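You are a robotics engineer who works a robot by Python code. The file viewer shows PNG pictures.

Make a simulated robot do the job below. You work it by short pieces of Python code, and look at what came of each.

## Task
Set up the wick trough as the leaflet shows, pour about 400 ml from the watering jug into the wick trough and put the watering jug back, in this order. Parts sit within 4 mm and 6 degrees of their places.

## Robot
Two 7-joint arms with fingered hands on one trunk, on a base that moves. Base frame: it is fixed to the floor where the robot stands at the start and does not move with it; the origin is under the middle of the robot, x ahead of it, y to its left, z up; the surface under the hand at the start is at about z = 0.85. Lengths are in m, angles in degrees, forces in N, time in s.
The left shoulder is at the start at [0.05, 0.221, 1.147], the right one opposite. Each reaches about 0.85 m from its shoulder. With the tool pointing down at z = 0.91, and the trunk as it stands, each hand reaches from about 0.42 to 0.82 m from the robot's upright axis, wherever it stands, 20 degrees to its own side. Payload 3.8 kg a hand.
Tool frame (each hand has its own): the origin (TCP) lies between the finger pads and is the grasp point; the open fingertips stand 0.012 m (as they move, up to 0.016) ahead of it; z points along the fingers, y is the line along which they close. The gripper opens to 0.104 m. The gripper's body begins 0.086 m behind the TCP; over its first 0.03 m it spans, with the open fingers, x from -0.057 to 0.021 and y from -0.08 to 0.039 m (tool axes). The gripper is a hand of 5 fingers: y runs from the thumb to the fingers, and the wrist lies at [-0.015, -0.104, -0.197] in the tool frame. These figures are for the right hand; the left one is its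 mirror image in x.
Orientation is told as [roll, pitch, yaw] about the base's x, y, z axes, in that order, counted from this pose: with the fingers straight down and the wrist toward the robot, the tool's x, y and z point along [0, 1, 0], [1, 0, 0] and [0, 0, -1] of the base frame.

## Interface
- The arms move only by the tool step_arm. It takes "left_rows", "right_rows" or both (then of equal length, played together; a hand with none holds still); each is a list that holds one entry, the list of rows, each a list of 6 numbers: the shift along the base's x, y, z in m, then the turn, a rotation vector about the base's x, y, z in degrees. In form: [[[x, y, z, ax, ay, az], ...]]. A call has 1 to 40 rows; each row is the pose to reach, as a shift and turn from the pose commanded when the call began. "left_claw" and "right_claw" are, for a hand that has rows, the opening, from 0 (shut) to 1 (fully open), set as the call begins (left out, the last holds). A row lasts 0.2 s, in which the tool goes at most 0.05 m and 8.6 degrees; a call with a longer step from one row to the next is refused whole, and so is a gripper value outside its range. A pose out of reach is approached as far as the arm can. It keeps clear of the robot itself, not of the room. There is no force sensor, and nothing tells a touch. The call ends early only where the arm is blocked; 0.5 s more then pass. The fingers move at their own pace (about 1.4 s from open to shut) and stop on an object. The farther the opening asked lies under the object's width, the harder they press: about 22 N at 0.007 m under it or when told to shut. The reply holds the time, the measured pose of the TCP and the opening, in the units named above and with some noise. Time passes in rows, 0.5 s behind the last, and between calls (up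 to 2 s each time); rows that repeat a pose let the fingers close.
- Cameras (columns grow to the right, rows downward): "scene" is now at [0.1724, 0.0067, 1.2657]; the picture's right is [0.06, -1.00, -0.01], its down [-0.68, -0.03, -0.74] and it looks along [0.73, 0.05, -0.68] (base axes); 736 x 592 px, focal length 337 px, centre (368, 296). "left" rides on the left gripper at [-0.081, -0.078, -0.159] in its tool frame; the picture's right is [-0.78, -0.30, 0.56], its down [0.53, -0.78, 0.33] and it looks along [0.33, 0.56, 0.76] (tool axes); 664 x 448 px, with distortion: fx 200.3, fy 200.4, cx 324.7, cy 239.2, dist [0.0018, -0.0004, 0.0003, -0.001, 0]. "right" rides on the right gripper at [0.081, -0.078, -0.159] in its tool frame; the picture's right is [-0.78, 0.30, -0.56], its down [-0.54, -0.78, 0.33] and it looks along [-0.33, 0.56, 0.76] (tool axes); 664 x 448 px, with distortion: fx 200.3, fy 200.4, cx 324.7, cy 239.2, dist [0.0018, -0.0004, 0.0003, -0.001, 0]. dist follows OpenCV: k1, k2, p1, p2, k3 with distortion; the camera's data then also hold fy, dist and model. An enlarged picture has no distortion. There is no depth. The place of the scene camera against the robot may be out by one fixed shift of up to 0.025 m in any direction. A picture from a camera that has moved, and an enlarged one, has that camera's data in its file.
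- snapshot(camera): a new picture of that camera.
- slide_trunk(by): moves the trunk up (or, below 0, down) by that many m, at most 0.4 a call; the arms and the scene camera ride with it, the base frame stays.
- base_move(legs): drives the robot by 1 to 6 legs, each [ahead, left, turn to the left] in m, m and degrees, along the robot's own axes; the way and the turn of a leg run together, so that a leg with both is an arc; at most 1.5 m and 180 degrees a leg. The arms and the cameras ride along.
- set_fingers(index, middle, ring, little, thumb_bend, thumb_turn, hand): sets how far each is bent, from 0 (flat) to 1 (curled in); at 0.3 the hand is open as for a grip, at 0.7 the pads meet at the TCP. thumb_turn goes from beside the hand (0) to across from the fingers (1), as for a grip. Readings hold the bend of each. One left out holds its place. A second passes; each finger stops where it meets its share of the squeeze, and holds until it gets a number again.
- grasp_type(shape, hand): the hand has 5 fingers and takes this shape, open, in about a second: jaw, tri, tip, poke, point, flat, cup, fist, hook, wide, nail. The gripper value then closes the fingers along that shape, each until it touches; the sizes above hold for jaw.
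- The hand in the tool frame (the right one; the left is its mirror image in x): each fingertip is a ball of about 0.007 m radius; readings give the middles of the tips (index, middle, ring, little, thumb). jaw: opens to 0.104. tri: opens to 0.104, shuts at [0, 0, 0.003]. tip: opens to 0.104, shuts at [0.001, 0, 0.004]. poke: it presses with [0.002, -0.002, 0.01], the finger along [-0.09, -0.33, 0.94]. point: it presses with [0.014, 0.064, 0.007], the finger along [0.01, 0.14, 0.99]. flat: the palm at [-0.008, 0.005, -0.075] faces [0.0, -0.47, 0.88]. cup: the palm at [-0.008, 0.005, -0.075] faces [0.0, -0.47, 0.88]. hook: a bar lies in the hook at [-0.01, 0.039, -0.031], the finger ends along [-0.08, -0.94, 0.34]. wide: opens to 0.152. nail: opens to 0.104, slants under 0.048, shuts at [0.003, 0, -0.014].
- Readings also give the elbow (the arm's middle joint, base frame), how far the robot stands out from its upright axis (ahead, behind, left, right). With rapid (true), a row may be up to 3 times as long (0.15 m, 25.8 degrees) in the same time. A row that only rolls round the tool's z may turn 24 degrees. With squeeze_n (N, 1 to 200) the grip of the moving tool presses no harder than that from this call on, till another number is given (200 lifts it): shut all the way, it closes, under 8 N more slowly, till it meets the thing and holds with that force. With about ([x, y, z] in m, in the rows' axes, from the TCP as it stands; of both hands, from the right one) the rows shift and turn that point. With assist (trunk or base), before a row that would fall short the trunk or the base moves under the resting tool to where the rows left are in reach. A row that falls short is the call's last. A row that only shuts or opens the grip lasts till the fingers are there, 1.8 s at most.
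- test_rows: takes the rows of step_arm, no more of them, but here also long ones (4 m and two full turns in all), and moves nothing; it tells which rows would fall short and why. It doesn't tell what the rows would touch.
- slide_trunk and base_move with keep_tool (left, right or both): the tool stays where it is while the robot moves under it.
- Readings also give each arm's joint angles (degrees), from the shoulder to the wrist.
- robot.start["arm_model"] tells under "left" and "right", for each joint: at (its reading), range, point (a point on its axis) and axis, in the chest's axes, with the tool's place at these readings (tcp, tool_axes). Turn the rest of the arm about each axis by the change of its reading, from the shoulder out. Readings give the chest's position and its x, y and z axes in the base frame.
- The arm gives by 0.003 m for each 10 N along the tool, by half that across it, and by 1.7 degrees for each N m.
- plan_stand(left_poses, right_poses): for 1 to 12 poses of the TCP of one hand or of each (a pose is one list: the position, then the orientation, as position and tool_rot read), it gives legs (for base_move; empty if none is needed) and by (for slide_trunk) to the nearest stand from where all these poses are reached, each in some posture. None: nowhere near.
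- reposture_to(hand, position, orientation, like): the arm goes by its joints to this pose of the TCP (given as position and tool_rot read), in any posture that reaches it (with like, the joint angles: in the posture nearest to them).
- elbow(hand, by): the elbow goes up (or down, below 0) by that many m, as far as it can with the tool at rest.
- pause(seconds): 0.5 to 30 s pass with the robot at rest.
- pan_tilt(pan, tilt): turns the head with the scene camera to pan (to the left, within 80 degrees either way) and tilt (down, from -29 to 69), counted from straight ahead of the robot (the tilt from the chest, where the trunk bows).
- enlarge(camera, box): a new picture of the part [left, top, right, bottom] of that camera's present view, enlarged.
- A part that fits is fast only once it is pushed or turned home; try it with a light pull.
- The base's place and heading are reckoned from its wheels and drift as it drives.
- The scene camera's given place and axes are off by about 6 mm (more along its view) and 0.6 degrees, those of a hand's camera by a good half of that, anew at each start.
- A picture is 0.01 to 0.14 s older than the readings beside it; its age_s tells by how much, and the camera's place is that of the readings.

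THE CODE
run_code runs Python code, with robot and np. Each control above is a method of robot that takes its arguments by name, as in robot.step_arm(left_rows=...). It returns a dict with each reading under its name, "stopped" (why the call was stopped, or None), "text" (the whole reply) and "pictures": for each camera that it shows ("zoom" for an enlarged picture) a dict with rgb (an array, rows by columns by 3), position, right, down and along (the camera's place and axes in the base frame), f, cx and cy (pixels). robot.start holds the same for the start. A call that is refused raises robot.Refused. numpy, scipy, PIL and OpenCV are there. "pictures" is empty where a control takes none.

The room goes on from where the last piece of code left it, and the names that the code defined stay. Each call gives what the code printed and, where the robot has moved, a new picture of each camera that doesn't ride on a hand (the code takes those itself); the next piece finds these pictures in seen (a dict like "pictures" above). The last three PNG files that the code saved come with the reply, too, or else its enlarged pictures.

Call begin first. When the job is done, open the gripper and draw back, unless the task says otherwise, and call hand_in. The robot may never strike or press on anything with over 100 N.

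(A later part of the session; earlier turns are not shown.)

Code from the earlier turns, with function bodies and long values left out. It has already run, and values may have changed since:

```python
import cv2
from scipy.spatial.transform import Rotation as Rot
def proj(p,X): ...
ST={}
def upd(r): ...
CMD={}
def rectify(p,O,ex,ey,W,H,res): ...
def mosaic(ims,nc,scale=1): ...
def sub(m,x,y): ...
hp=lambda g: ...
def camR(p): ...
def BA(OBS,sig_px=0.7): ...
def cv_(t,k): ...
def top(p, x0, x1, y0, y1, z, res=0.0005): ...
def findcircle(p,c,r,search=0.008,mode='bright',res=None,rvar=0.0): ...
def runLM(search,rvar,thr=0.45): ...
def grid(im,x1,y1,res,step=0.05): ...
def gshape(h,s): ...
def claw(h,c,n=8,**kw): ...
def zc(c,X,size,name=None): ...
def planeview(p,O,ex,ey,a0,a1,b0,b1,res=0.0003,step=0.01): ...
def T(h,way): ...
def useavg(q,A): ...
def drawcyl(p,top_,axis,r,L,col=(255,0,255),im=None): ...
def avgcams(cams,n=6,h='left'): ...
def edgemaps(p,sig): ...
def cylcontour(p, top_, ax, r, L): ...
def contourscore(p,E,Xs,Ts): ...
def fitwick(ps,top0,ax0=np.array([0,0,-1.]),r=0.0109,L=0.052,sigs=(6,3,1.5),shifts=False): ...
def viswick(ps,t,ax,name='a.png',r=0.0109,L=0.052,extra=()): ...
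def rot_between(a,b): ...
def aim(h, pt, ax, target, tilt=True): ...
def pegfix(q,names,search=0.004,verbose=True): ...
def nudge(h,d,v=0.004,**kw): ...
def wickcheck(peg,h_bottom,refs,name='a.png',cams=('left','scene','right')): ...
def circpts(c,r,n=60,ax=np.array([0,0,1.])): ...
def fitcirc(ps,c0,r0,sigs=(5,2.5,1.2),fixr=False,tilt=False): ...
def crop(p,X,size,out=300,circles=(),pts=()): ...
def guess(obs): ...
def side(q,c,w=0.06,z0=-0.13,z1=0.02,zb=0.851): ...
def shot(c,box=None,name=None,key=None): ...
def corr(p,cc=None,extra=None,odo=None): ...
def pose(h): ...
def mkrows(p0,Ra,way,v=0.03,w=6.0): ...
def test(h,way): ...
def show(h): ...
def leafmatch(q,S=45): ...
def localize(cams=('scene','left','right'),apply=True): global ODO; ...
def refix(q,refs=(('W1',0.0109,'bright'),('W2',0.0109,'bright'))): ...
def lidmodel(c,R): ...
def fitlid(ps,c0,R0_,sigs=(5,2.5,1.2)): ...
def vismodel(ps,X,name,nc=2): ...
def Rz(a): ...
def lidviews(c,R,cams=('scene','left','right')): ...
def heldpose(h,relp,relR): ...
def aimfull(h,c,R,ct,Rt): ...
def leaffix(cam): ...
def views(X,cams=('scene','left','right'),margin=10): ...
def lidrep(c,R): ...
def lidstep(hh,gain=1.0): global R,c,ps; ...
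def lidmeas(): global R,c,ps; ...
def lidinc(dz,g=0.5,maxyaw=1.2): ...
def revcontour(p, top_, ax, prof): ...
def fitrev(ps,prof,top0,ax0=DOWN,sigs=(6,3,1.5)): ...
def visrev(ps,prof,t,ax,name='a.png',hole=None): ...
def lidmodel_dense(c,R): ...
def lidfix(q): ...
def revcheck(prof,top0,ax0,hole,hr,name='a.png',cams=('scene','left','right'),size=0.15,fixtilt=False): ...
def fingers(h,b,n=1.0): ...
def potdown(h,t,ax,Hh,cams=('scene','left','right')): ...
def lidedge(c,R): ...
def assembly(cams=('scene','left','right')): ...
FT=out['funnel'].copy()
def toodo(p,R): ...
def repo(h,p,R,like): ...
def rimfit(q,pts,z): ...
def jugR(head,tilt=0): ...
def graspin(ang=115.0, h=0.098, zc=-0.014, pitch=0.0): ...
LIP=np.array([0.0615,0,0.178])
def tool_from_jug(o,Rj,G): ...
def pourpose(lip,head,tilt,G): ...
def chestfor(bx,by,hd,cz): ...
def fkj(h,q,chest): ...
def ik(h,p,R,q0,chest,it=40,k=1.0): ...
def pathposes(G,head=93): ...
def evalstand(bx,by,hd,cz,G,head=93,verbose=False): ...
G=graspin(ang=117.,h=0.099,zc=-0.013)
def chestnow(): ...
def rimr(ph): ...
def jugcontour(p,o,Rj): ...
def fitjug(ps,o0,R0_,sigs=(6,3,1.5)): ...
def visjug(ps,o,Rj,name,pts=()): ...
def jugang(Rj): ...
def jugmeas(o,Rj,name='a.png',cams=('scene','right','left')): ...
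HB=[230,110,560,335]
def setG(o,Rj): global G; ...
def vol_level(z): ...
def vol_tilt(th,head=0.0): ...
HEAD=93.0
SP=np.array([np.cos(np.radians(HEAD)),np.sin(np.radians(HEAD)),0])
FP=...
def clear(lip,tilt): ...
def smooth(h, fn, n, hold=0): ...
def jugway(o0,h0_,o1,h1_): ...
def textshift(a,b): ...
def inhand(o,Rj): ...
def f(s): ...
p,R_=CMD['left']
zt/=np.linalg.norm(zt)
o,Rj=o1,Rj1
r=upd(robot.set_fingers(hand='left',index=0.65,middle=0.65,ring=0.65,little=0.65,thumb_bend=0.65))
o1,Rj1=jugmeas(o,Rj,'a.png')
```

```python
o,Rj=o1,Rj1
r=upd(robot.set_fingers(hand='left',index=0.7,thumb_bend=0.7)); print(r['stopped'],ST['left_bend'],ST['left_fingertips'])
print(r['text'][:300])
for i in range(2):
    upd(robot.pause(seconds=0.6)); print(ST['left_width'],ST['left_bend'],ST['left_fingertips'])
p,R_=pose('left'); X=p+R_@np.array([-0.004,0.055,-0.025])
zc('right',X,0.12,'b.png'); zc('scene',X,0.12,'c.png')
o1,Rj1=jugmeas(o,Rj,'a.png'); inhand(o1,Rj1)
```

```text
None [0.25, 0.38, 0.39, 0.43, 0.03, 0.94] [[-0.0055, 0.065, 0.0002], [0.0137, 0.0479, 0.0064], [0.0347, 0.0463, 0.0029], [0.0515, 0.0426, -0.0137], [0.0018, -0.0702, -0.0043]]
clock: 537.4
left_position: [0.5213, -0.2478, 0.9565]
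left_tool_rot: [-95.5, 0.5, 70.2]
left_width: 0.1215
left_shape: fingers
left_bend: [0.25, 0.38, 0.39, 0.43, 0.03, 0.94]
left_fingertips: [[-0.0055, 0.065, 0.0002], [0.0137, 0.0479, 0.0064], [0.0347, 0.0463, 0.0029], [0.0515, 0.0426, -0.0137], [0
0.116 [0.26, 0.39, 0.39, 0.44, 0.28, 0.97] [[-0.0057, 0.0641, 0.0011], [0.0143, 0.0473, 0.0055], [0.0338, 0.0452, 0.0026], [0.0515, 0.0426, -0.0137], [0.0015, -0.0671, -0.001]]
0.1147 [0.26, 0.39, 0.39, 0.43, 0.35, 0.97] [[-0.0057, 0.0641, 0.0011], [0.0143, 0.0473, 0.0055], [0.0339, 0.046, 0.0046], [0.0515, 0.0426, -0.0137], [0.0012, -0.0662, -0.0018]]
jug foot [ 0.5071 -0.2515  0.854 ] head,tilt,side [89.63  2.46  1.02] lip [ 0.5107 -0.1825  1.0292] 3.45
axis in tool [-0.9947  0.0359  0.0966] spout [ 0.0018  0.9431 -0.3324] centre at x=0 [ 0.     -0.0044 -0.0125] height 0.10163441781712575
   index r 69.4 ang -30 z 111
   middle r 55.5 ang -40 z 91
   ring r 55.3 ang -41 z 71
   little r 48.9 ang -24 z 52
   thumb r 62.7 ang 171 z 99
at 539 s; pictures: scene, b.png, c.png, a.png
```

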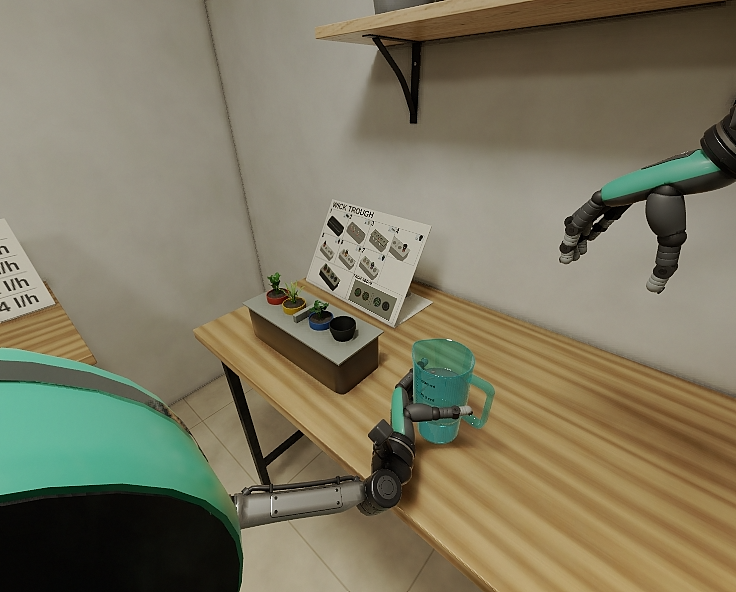

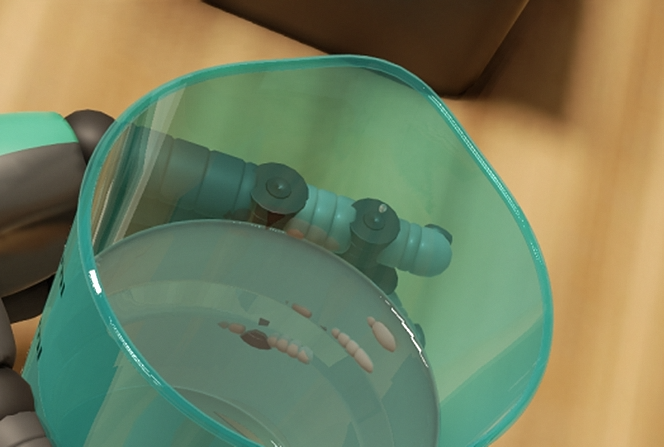

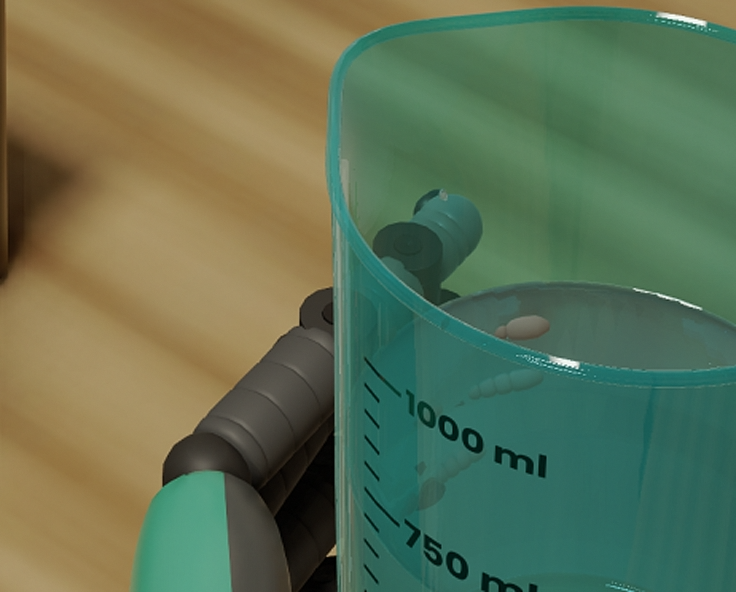

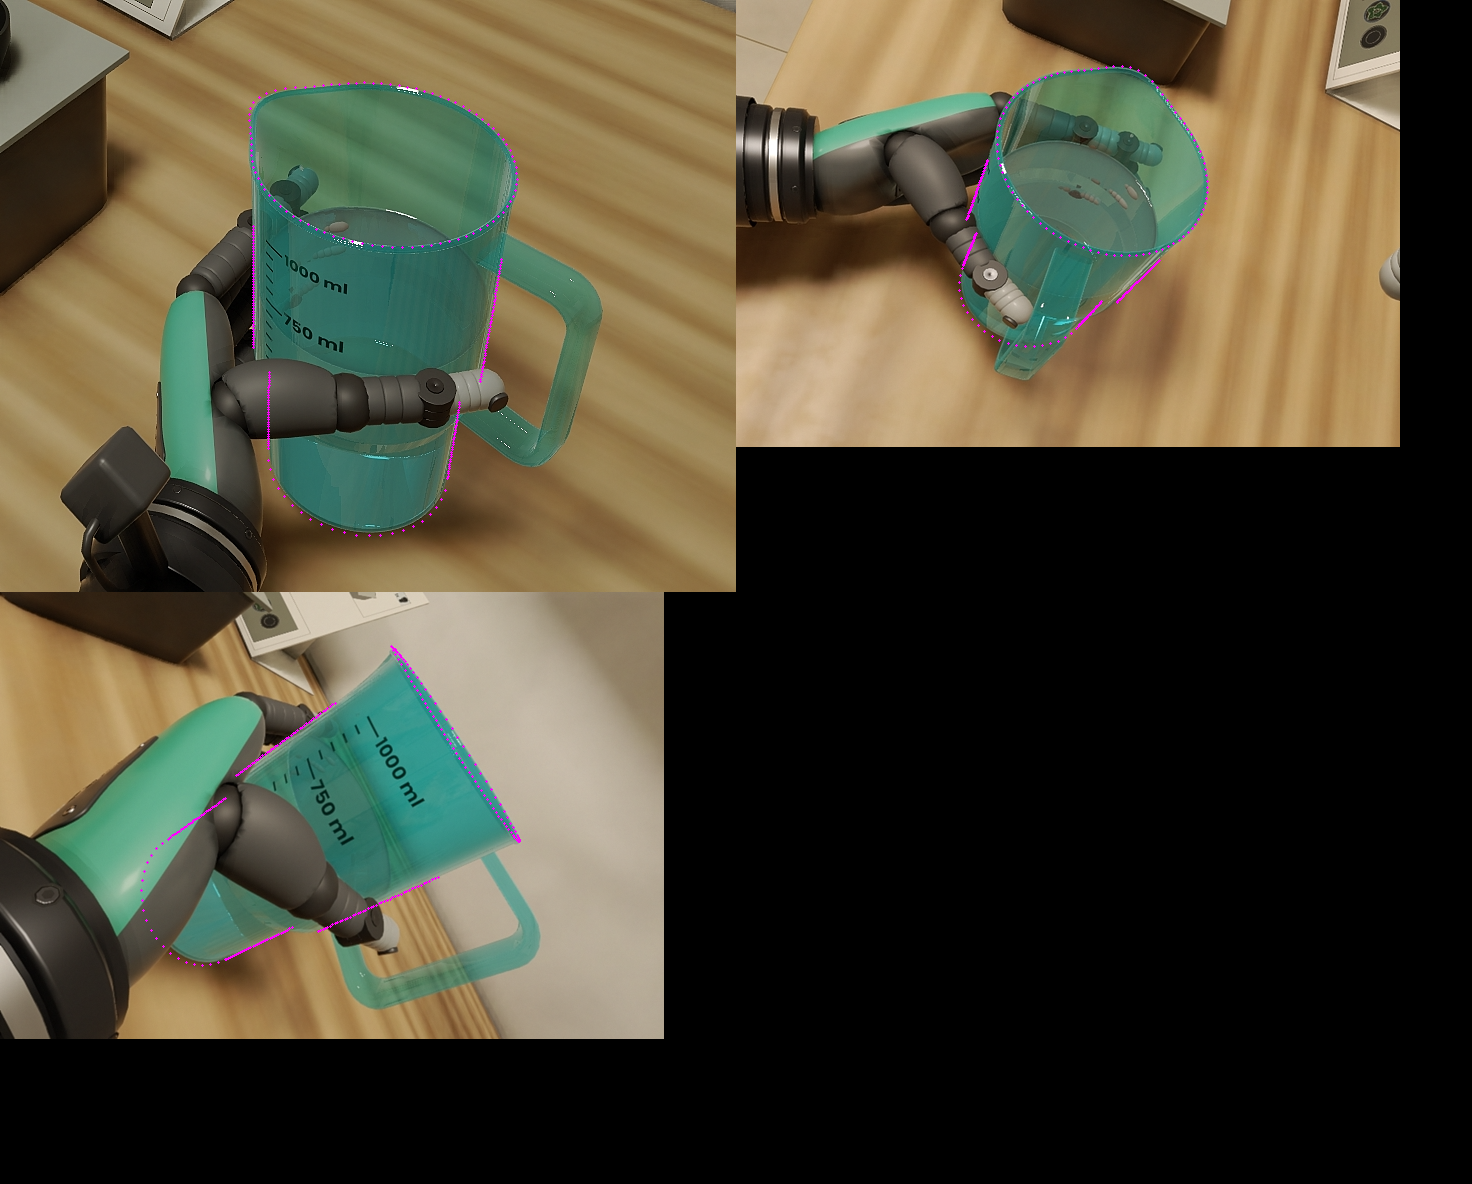

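```python
o,Rj=o1,Rj1
for i in range(4):
    upd(robot.pause(seconds=0.7)); print(ST['left_width'],ST['left_bend'],ST['left_fingertips'])
ref=shot('left',HB)
nudge('left',[0,0,0.012],v=0.002,hold=3); print(ST['left_width'],ST['left_bend'], textshift(ref,shot('left',HB)))
for i in range(5):
    upd(robot.pause(seconds=1.0)); print(ST['left_width'],ST['left_bend'], textshift(ref,shot('left',HB)))
o,Rj=jugmeas(o+[0,0,0.011],Rj,'a.png'); inhand(o,Rj)
```

```text
0.1147 [0.26, 0.39, 0.39, 0.43, 0.35, 0.97] [[-0.0057, 0.0641, 0.0011], [0.0143, 0.0473, 0.0055], [0.0339, 0.046, 0.0046], [0.0515, 0.0426, -0.0137], [0.0012, -0.0662, -0.0018]]
0.1147 [0.26, 0.39, 0.39, 0.43, 0.35, 0.97] [[-0.0057, 0.0641, 0.0011], [0.0143, 0.0473, 0.0055], [0.0339, 0.046, 0.0046], [0.0515, 0.0426, -0.0137], [0.0012, -0.0662, -0.0018]]
0.1147 [0.26, 0.39, 0.39, 0.43, 0.35, 0.97] [[-0.0057, 0.0641, 0.0011], [0.0143, 0.0473, 0.0055], [0.0339, 0.046, 0.0046], [0.0515, 0.0426, -0.0137], [0.0012, -0.0662, -0.0018]]
0.1147 [0.26, 0.39, 0.39, 0.43, 0.35, 0.97] [[-0.0057, 0.0641, 0.0011], [0.0143, 0.0473, 0.0055], [0.0339, 0.046, 0.0046], [0.0515, 0.0426, -0.0137], [0.0012, -0.0662, -0.0018]]
left pos [ 0.5223 -0.2468  0.9659] rot [-95.7   1.8  70.2] w 0.1147 q [-4.0, 41.7, -29.0, 98.5, 103.9, 49.9, 30.6] elb [0.0246, -0.1485, 1.0537] chest [-0.0196, -0.5521, 1.2842] 
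0.1147 [0.26, 0.39, 0.39, 0.44, 0.35, 0.98] [(-3.9, -1.6), (-2.7, -0.2), (-4.5, -0.9)]
0.1147 [0.26, 0.39, 0.39, 0.44, 0.35, 0.98] [(-3.9, -1.6), (-2.7, -0.2), (-4.5, -0.9)]
0.1147 [0.26, 0.39, 0.39, 0.44, 0.35, 0.98] [(-3.9, -1.6), (-2.7, -0.2), (-4.5, -0.9)]
0.1147 [0.26, 0.39, 0.39, 0.44, 0.35, 0.98] [(-3.9, -1.6), (-2.7, -0.2), (-4.5, -0.9)]
0.1147 [0.26, 0.39, 0.39, 0.44, 0.35, 0.98] [(-3.9, -1.6), (-2.7, -0.2), (-4.5, -0.9)]
0.1147 [0.26, 0.39, 0.39, 0.44, 0.35, 0.98] [(-3.9, -1.6), (-2.7, -0.2), (-4.5, -0.9)]
jug foot [ 0.5077 -0.2553  0.8612] head,tilt,side [88.58  5.    1.56] lip [ 0.5143 -0.1787  1.0331] 3.51
axis in tool [-0.9934  0.0599  0.0976] spout [ 0.0257  0.9472 -0.3197] centre at x=0 [ 0.     -0.0033 -0.0111] height 0.10402641705730478
   index r 67.9 ang -28 z 115
   middle r 54.3 ang -38 z 93
   ring r 53.9 ang -39 z 73
   little r 48.4 ang -22 z 54
   thumb r 63.9 ang 171 z 99
at 548 s; pictures: scene, a.png
```

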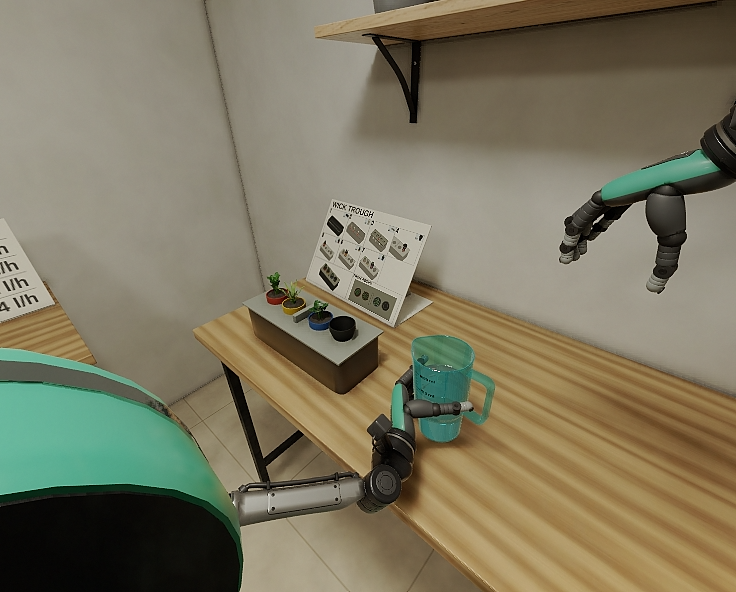

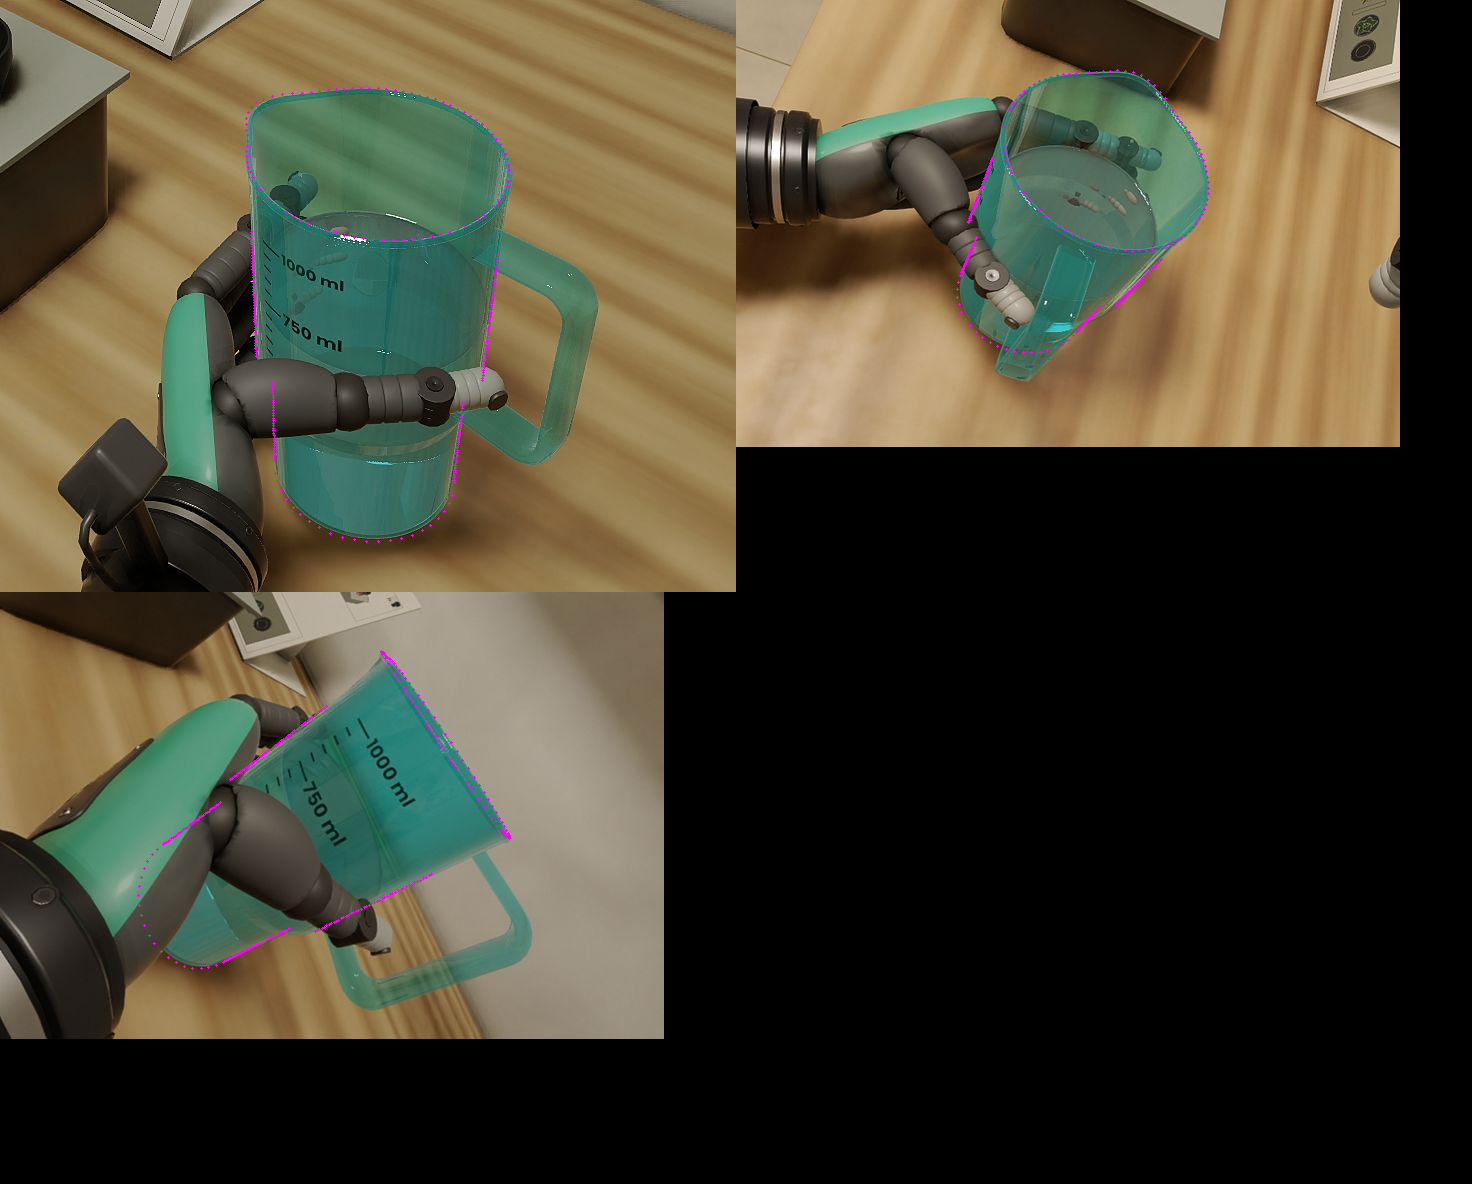

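```python
setG(o,Rj)
lip0=o+Rj@LIP; a0=jugang(Rj)
def slerp_way(p0,R0,p1,R1):
    rv=Rot.from_matrix(R1@R0.T).as_rotvec()
    return lambda s:(p0+(p1-p0)*s,Rot.from_rotvec(rv*s).as_matrix()@R0)
o_a=np.array([0.503,-0.25,0.895]); Rj_a=jugR(HEAD,0)
pa,Ra_=tool_from_jug(o_a,Rj_a,G)
smooth('left',slerp_way(*CMD['left'],pa,Ra_),12,hold=2)
ref=shot('left',HB)
o,Rj=jugmeas(o_a,Rj_a,'b.png')
lipA=o_a+Rj_a@LIP; lipB=np.array([0.498,-0.13,1.055])
print([clear(lipA+(lipB-lipA)*s,40*s) for s in np.linspace(0,1,5)])
smooth('left',lambda s:pourpose(lipA+(lipB-lipA)*s,HEAD,40*s,G),30,hold=3)
for i in range(5):
    print(ST['left_width'],ST['left_bend'], textshift(ref,shot('left',HB))); upd(robot.pause(seconds=1.0))
Rt=jugR(HEAD,40); o,Rj=jugmeas(lipB-Rt@LIP,Rt,'a.png'); inhand(o,Rj); print('lip err',o+Rj@LIP-lipB)
```

```text
left pos [ 0.5145 -0.25    1.0009] rot [-95.6  -3.   74.1] w 0.1147 q [-5.2, 42.1, -27.9, 104.9, 106.5, 55.5, 20.5] elb [0.0201, -0.1484, 1.0579] chest [-0.0199, -0.5526, 1.2857] 
jug foot [ 0.504  -0.2512  0.8962] head,tilt,side [94.15  0.15 -0.46] lip [ 0.4981 -0.1895  1.0741] 3.48
[array([109., 139., 145., 174.,  44.]), array([113., 138., 148., 166.,  46.]), array([112., 133., 146., 151.,  53.]), array([108., 129., 135., 136.,  65.]), array([103., 124., 123., 122.,  81.])]
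left pos [ 0.5134 -0.2238  1.0413] rot [-109.5   34.5   70.7] w 0.1146 q [-10.1, 41.5, -15.9, 116.9, 133.5, 50.8, 33.0] elb [0.0051, -0.1471, 1.055] chest [-0.0187, -0.5526, 1.2854] 
0.1146 [0.26, 0.38, 0.39, 0.44, 0.35, 0.98] [(-0.2, -0.7), (-0.1, -0.6), (-0.3, -0.5)]
0.1146 [0.26, 0.38, 0.39, 0.44, 0.35, 0.98] [(-0.2, -0.7), (-0.1, -0.6), (-0.3, -0.5)]
0.1146 [0.26, 0.38, 0.39, 0.44, 0.35, 0.98] [(-0.2, -0.7), (-0.1, -0.6), (-0.3, -0.5)]
0.1146 [0.26, 0.38, 0.39, 0.44, 0.35, 0.98] [(-0.2, -0.7), (-0.1, -0.6), (-0.3, -0.5)]
0.1146 [0.26, 0.38, 0.39, 0.44, 0.35, 0.98] [(-0.2, -0.7), (-0.1, -0.6), (-0.3, -0.5)]
jug foot [ 0.5059 -0.2918  0.9595] head,tilt,side [93.56 39.79  0.25] lip [ 0.4963 -0.1309  1.0569] 3.61
axis in tool [-0.9944  0.052   0.0922] spout [ 0.0192  0.9453 -0.3257] centre at x=0 [ 0.     -0.003  -0.0108] height 0.10471192341727747
   index r 67.6 ang -28 z 115
   middle r 53.8 ang -38 z 93
   ring r 54.1 ang -38 z 73
   little r 47.7 ang -22 z 54
   thumb r 63.1 ang 170 z 101
lip err [-0.0017 -0.0009  0.0019]
at 564 s; pictures: scene, b.png, a.png
```

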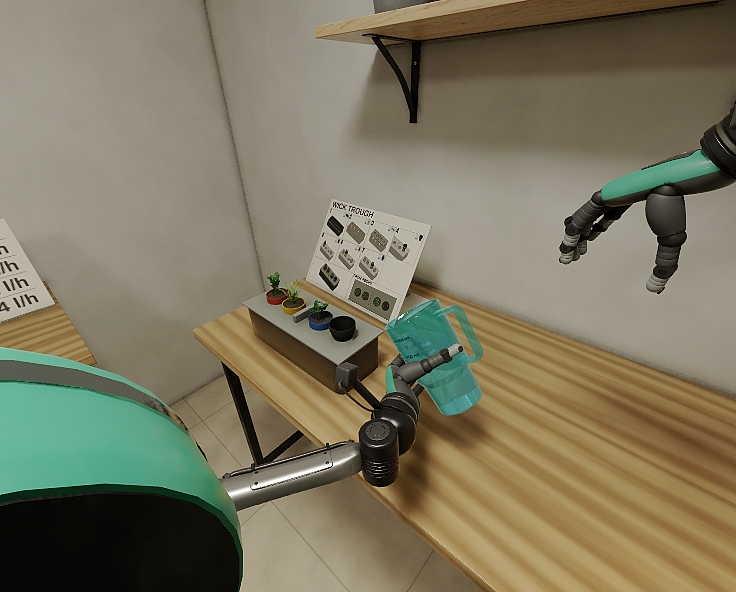

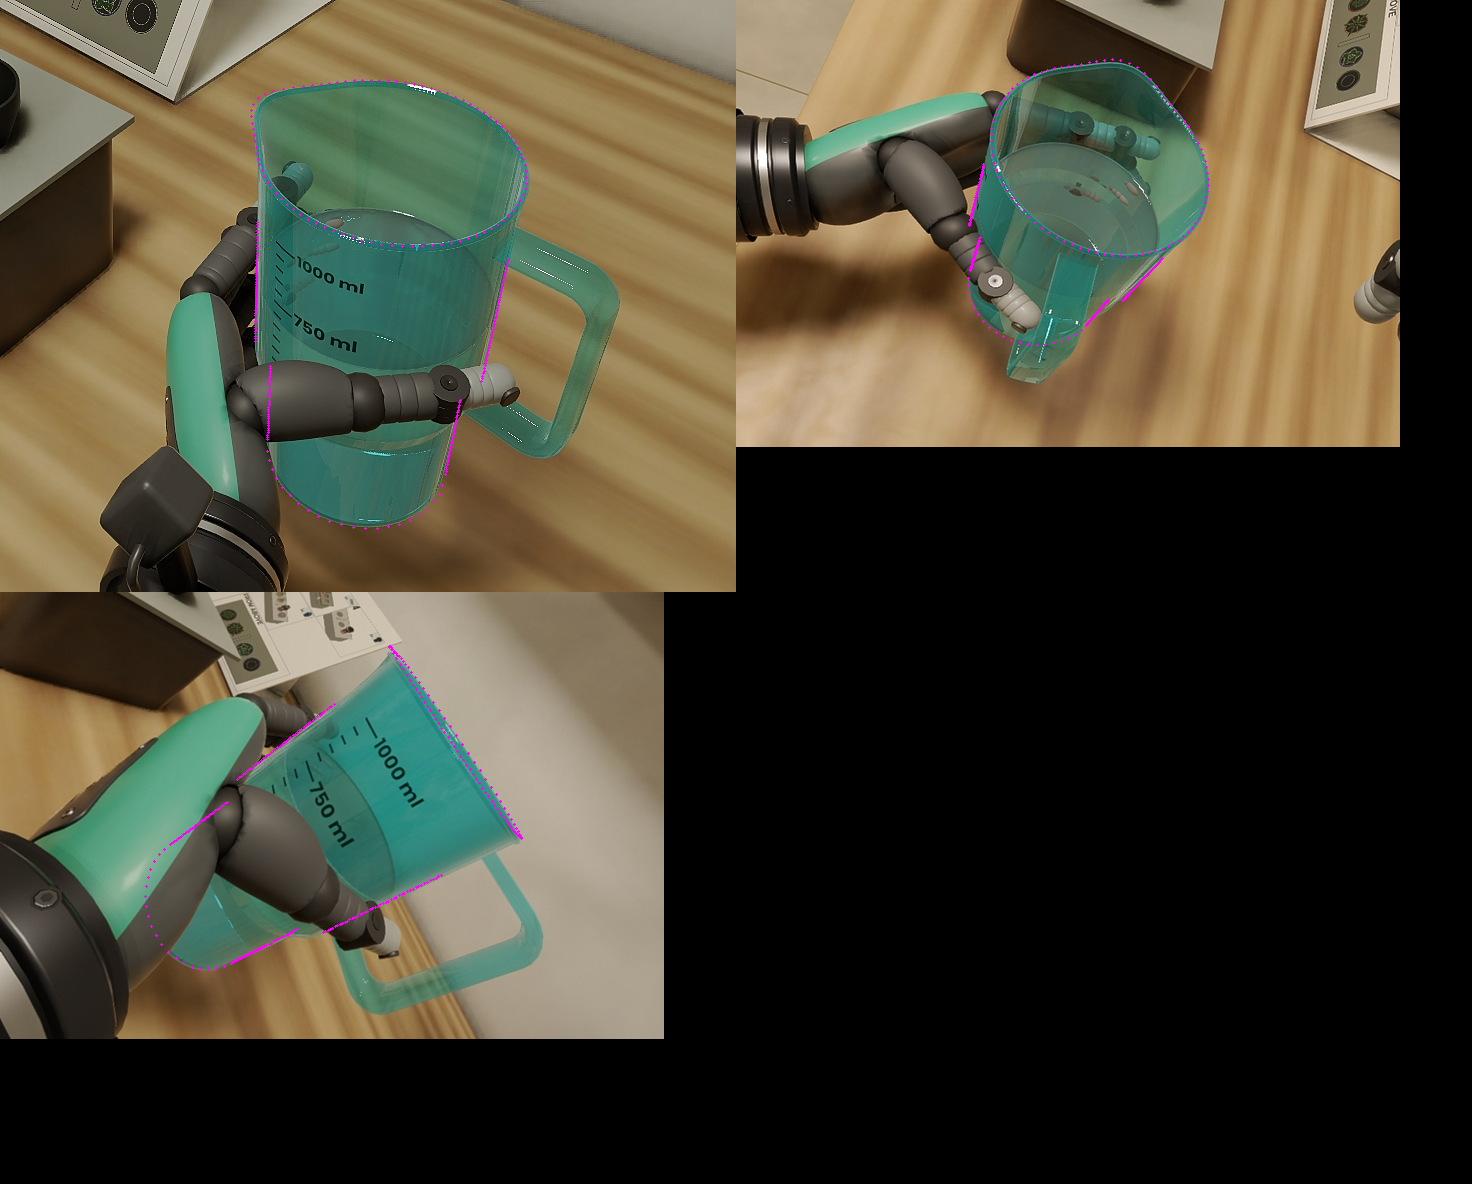

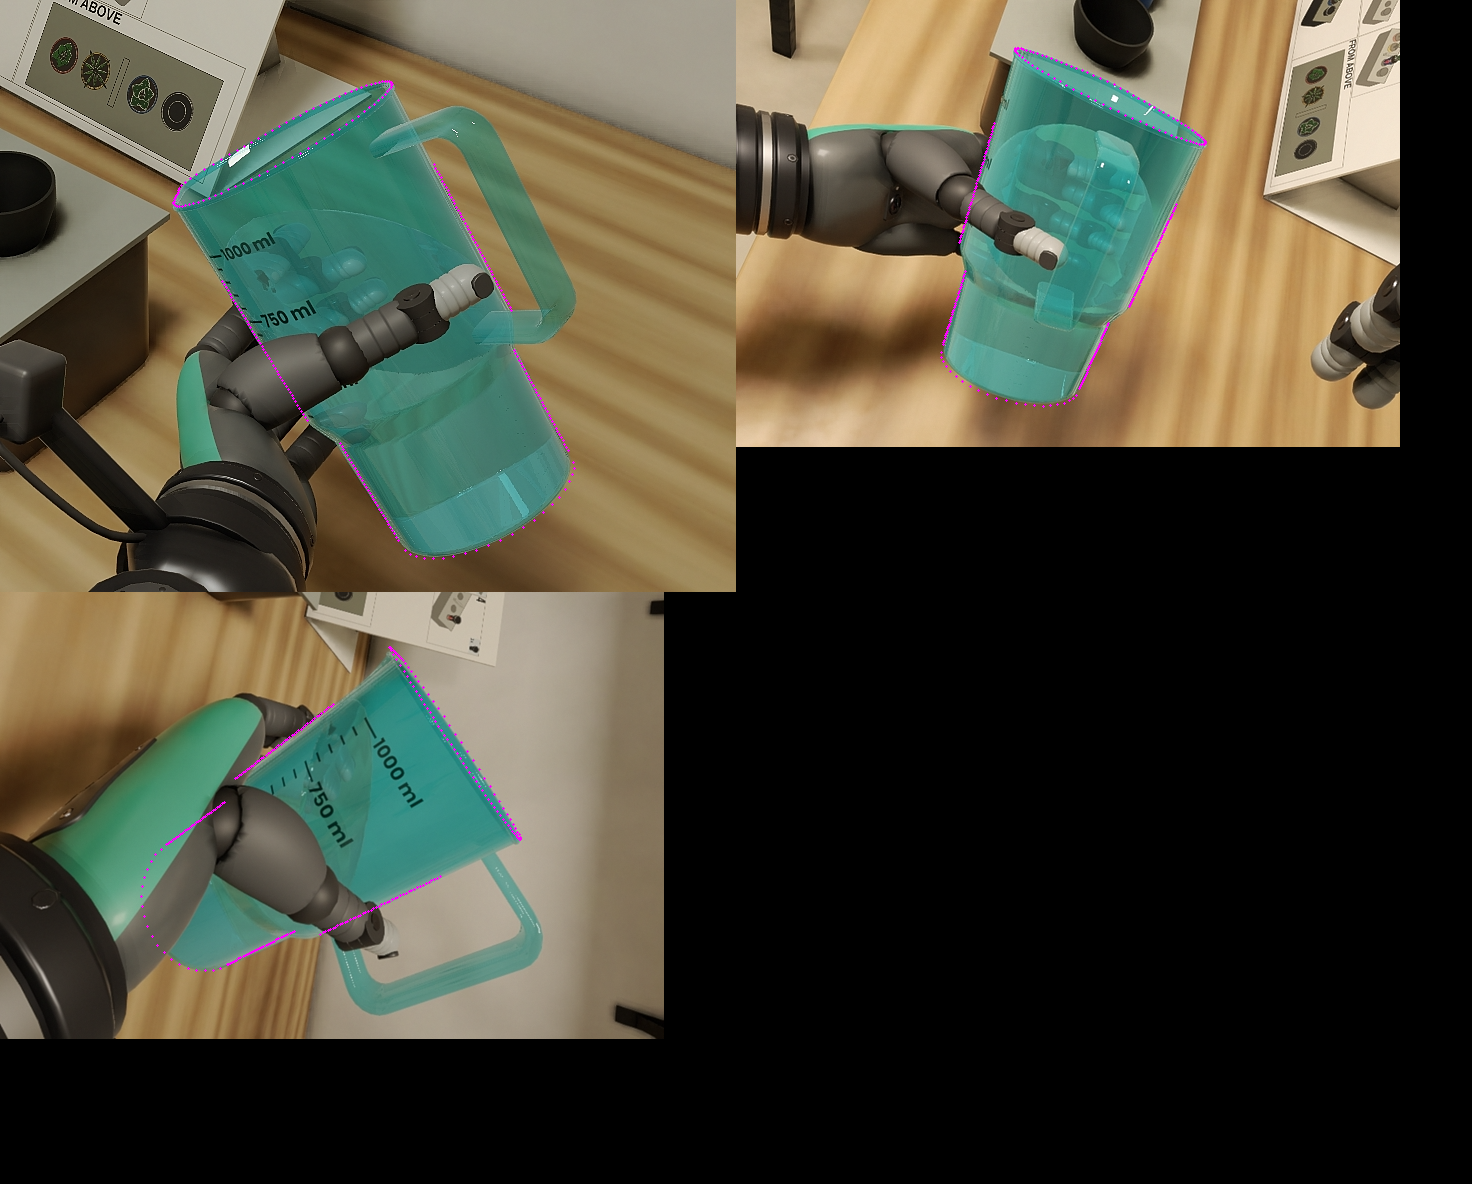

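```python
print(FP)
def lipat(t,back=0.013):
    h=np.interp(t,[35,40,46,49,52,58,65,72],[0.065,0.054,0.044,0.040,0.034,0.026,0.020,0.018])
    b=np.interp(t,[35,40,45],[0.045,0.030,back])
    return FT-SP*b+[0,0,h]
for t in [35,40,43,46,49,52,55,58,62,65,68,70]:
    print(t,lipat(t),clear(lipat(t),t),vol_tilt(t),vol_tilt(t,0.002))
print(T('left',[pourpose(lipat(t),HEAD,t,G) for t in [40,46,52,58,64,70]]))
```

```text
[[-0.012  0.035 -0.068]
 [-0.012  0.052 -0.05 ]
 [-0.012  0.066 -0.034]
 [-0.012  0.066 -0.013]
 [-0.012  0.058  0.002]
 [ 0.008  0.035 -0.068]
 [ 0.008  0.052 -0.05 ]
 [ 0.008  0.066 -0.034]
 [ 0.008  0.066 -0.013]
 [ 0.008  0.058  0.002]
 [ 0.027  0.035 -0.068]
 [ 0.027  0.052 -0.05 ]
 [ 0.027  0.066 -0.034]
 [ 0.027  0.066 -0.013]
 [ 0.027  0.058  0.002]
 [ 0.046  0.035 -0.068]
 [ 0.046  0.052 -0.05 ]
 [ 0.046  0.066 -0.034]
 [ 0.046  0.066 -0.013]
 [ 0.046  0.058  0.002]
 [-0.015  0.025 -0.09 ]
 [-0.015  0.    -0.11 ]
 [ 0.02   0.025 -0.09 ]
 [ 0.02   0.    -0.11 ]
 [ 0.05   0.025 -0.09 ]
 [ 0.05   0.    -0.11 ]]
35 [ 0.4955 -0.0406  1.0543] [22. 30. 56. 59. 69.] 858.678 878.9440000000001
40 [ 0.4948 -0.0257  1.0433] [12. 19. 45. 44. 69.] 793.34 814.424
43 [ 0.4942 -0.0155  1.0383] [ 6. 11. 39. 36. 71.] 749.758 771.522
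46 [ 0.4939 -0.0087  1.0333] [ 3.  7. 35. 30. 73.] 702.018 724.852
49 [ 0.4939 -0.0087  1.0293] [ 3. 10. 36. 28. 77.] 650.6800000000001 674.03
52 [ 0.4939 -0.0087  1.0233] [ 2. 12. 36. 25. 79.] 597.042 620.784
55 [ 0.4939 -0.0087  1.0193] [ 3. 14. 37. 23. 83.] 539.0260000000001 563.328
58 [ 0.4939 -0.0087  1.0153] [ 5. 16. 37. 21. 87.] 473.184 499.342
62 [ 0.4939 -0.0087  1.0119] [ 7. 19. 39. 19. 95.] 373.93600000000004 401.262
65 [ 0.4939 -0.0087  1.0093] [  7.  21.  40.  17. 102.] 296.438 322.66200000000003
68 [ 0.4939 -0.0087  1.0084] [  9.  23.  43.  17. 110.] 222.648 246.966
70 [ 0.4939 -0.0087  1.0079] [ 11.  24.  44.  17. 115.] 176.888 199.196
every row is in reach
left fingertips at the last pose, as now bent (base frame): [[0.527, -0.068, 0.988], [0.53, -0.093, 0.997], [0.531, -0.113, 0.989], [0.517, -0.131, 0.981], [0.488, -0.126, 1.096]]
at 564 s; pictures: scene
```

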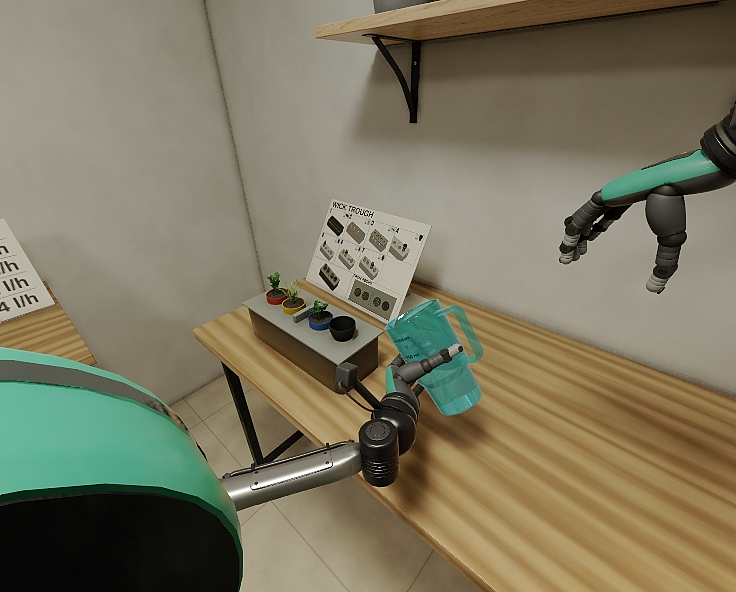

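```python
def lipat(t,back=0.014):
    h=np.interp(t,[35,40,44,46,49,52,58,65,72],[0.070,0.060,0.053,0.049,0.044,0.039,0.030,0.023,0.020])
    b=np.interp(t,[35,40,44],[0.045,0.030,back])
    return FT-SP*b+[0,0,h]+LOFF
LOFF=np.zeros(3)
print([ (t,clear(lipat(t),t)[:2]) for t in [40,44,46,49,52,58,65]])
l1=lipat(40)
print([clear(lipB+(l1-lipB)*s,40)[:2] for s in np.linspace(0,1,5)])
smooth('left',lambda s:pourpose(lipB+(l1-lipB)*s,HEAD,40,G),22,hold=2)
smooth('left',lambda s:pourpose(lipat(40+4*s),HEAD,40+4*s,G),14,hold=4)
Rt=jugR(HEAD,44); o,Rj=jugmeas(lipat(44)-Rt@LIP,Rt,'a.png'); print('lip err',o+Rj@LIP-lipat(44), textshift(ref,shot('left',HB)))
def lipview(name,size=0.13,X=None):
    X=FT+[0,-0.01,0.015] if X is None else X
    ims=[]
    for cam in ['left','scene','right']:
        q=zc(cam,X,size); im=np.asarray(q['rgb']).astype(np.uint8).copy()
        a=np.linspace(0,2*np.pi,24,endpoint=False)
        for u,v in proj(q,FT+0.029*np.c_[np.cos(a),np.sin(a),0*a]): cv2.circle(im,(int(round(u)),int(round(v))),1,(255,0,255),-1)
        ims.append(im)
    H=max(i.shape[0] for i in ims); W=max(i.shape[1] for i in ims)
    out=np.zeros((2*H,2*W,3),np.uint8)
    for k,im in enumerate(ims): out[(k//2)*H:(k//2)*H+im.shape[0],(k%2)*W:(k%2)*W+im.shape[1]]=im
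    from PIL import Image as I_; I_.fromarray(out).save(name)
lipview('b.png',0.16)
```

```text
[(40, array([15., 19.])), (44, array([5., 6.])), (46, array([6., 8.])), (49, array([ 7., 11.])), (52, array([ 6., 13.])), (58, array([ 8., 17.])), (65, array([10., 22.]))]
[array([103., 124.]), array([79., 98.]), array([57., 71.]), array([36., 45.]), array([15., 19.])]
left pos [ 0.5097 -0.1202  1.0349] rot [-109.5   34.5   70.7] w 0.1146 q [-19.2, 50.5, -2.7, 110.5, 135.3, 38.8, 44.3] elb [-0.0182, -0.1081, 1.101] chest [-0.0188, -0.5524, 1.2859] 
left pos [ 0.5096 -0.1051  1.0342] rot [-111.5   37.9   69.5] w 0.1146 q [-20.3, 50.9, -0.2, 109.5, 137.5, 36.0, 46.9] elb [-0.0214, -0.1065, 1.1038] chest [-0.0188, -0.5523, 1.2859] 
jug foot [ 0.5025 -0.1768  0.9569] head,tilt,side [97.45 43.21  3.51] lip [ 0.4863 -0.0109  1.0445] 3.62
lip err [-0.0077 -0.0012  0.0022] [(-0.2, -0.9), (-0.1, -0.8), (-0.3, -0.8)]
at 572 s; pictures: scene, a.png, b.png
```

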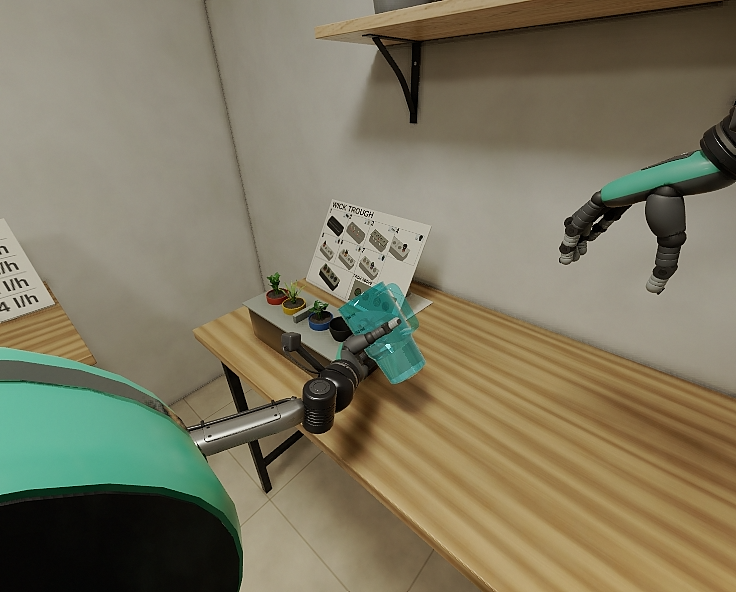

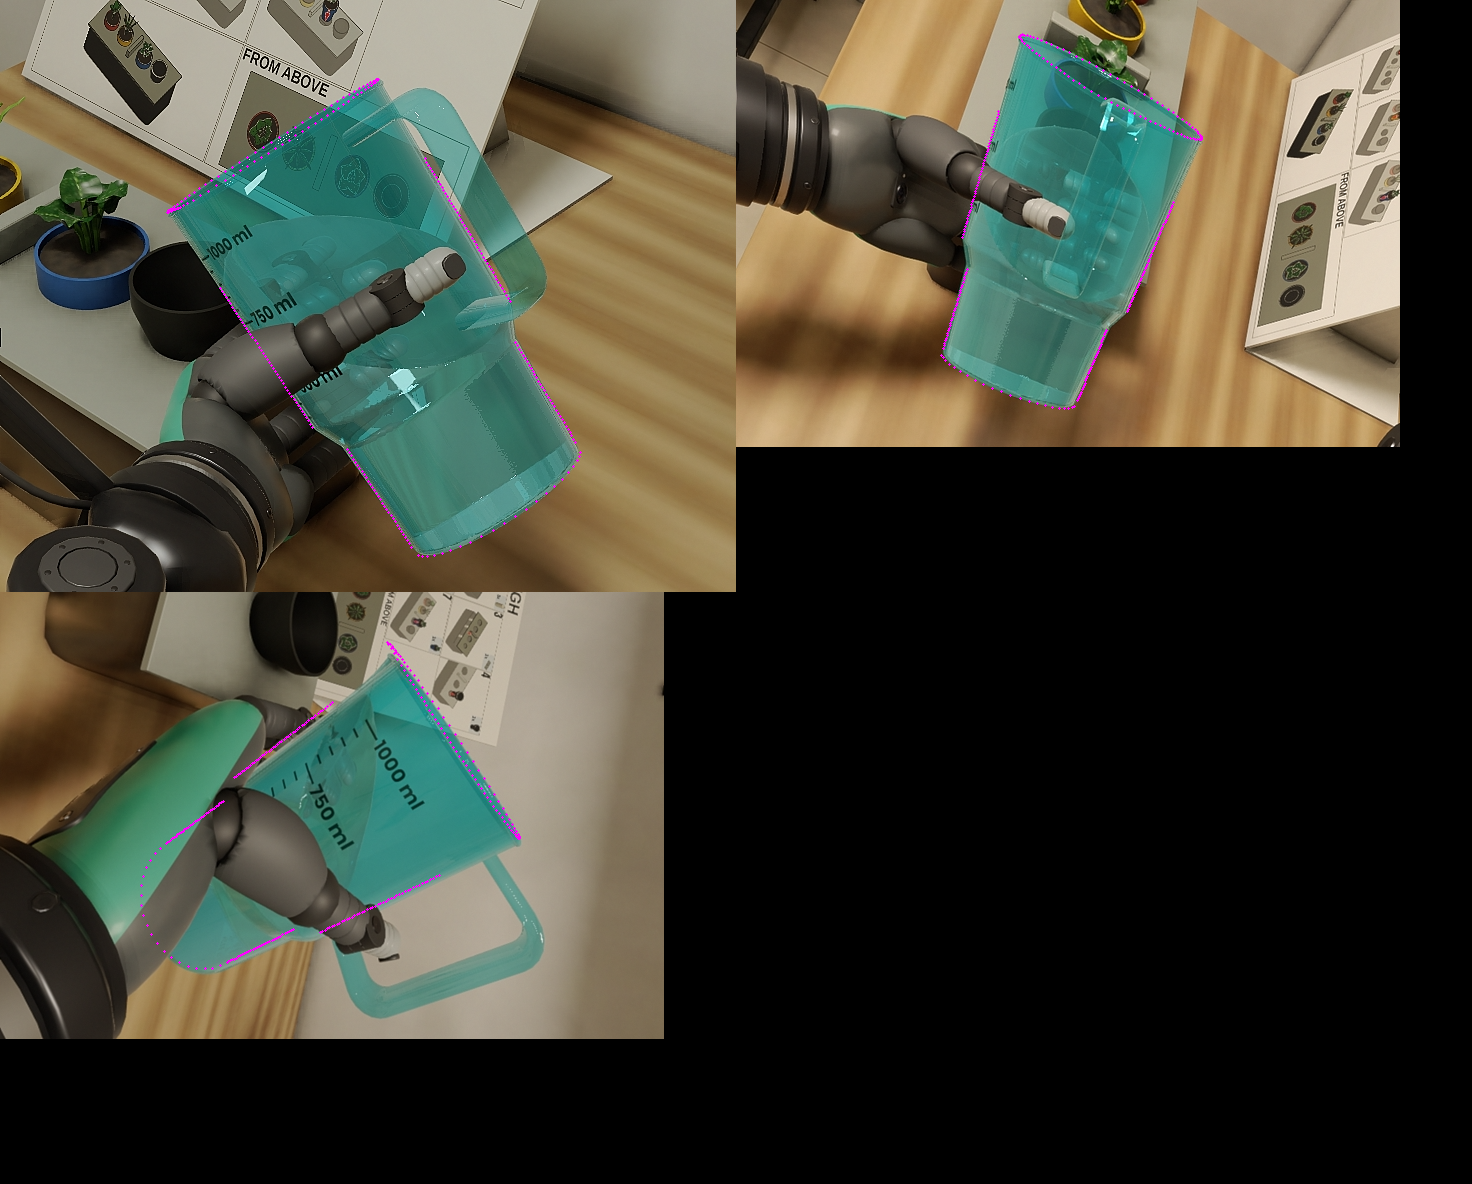

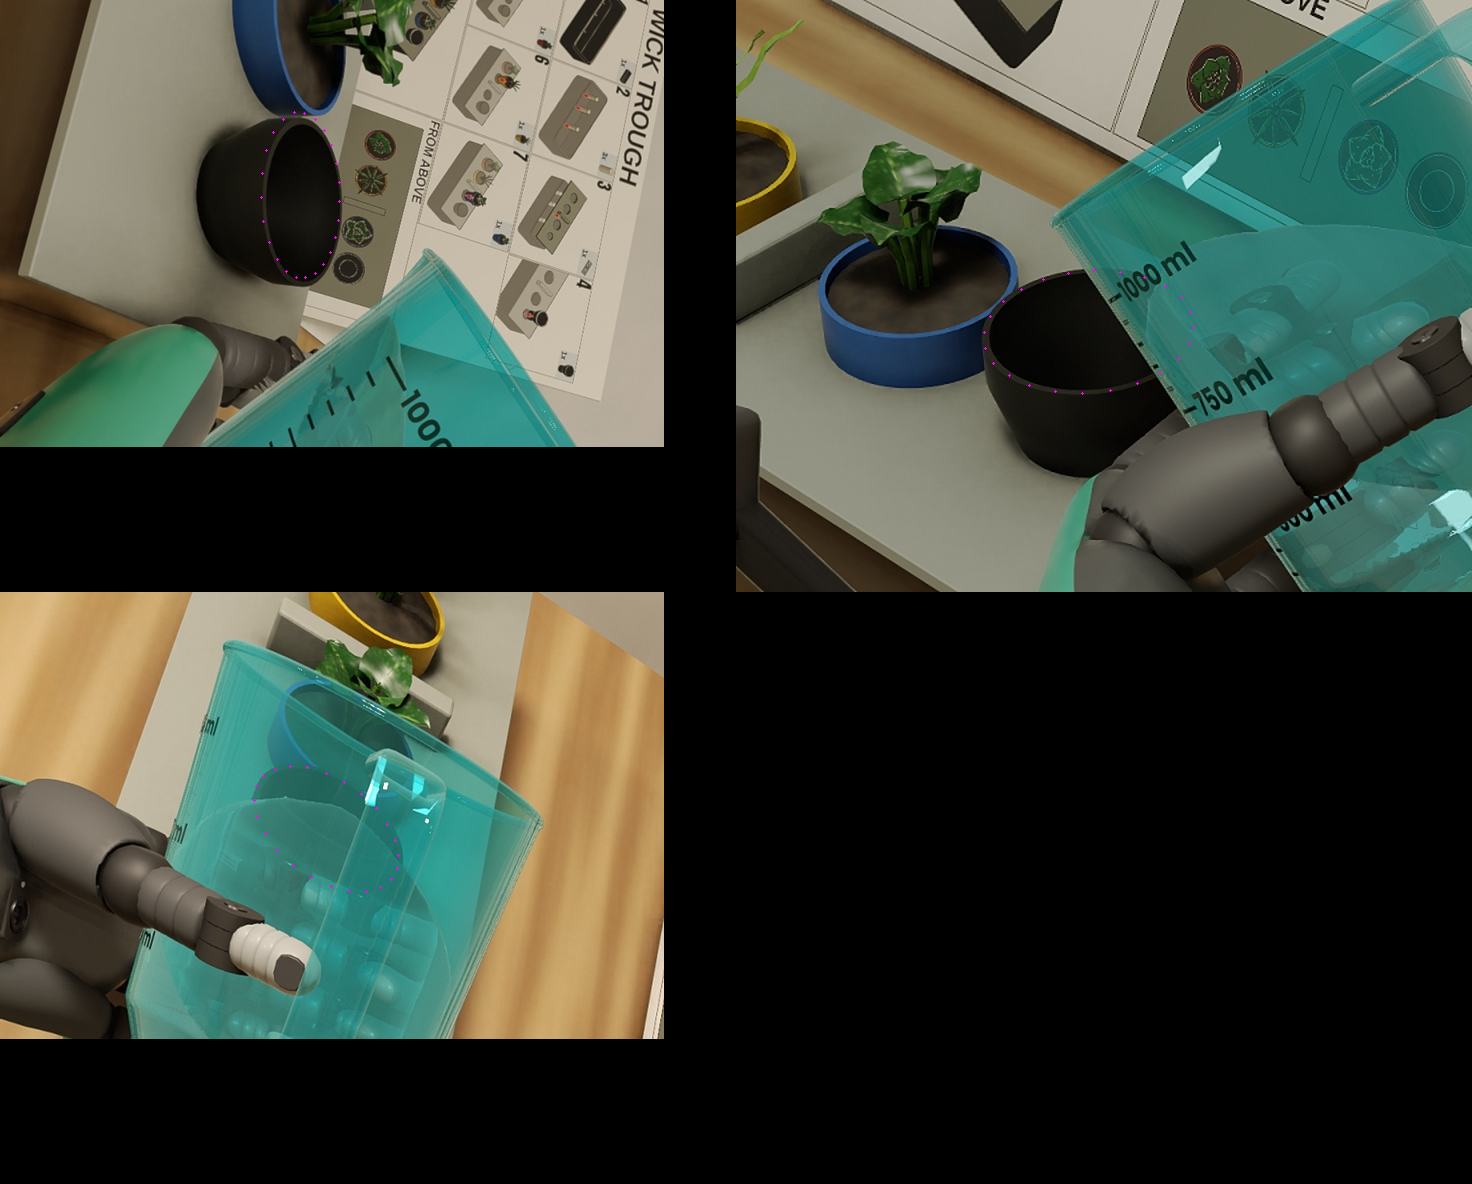

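```python
from PIL import Image as I_
def curjug():
    p,R_=pose('left'); Rj=R_@G[1].T; return p-Rj@G[0],Rj
def lipview(name,size=0.13,X=None,cams=('left','scene','right'),draw=True):
    X=FT+[0,-0.01,0.02] if X is None else X
    ims=[]
    for cam in cams:
        q=zc(cam,X,size); im=np.asarray(q['rgb']).astype(np.uint8).copy()
        if draw:
            a=np.linspace(0,2*np.pi,24,endpoint=False)
            for u,v in proj(q,FT+0.029*np.c_[np.cos(a),np.sin(a),0*a]): cv2.circle(im,(int(round(u)),int(round(v))),1,(255,0,255),-1)
            oo,RR=curjug(); L=oo+RR@LIP
            for u,v in proj(q,np.array([[L[0],L[1],z] for z in np.linspace(L[2],FT[2],8)])): cv2.circle(im,(int(round(u)),int(round(v))),2,(255,255,0),-1)
        ims.append(im)
    H=max(i.shape[0] for i in ims); W=max(i.shape[1] for i in ims)
    out=np.zeros((H*((len(ims)+1)//2),2*W,3),np.uint8)
    for k,im in enumerate(ims): out[(k//2)*H:(k//2)*H+im.shape[0],(k%2)*W:(k%2)*W+im.shape[1]]=im
    I_.fromarray(out).save(name)
lipview('a.png',0.11)
oo,RR=curjug(); print(oo+RR@LIP-FT, jugang(RR))
```

```text
[ 0.0017 -0.0147  0.054 ] [92.81 43.76  0.25]
at 572 s; pictures: a.png
```

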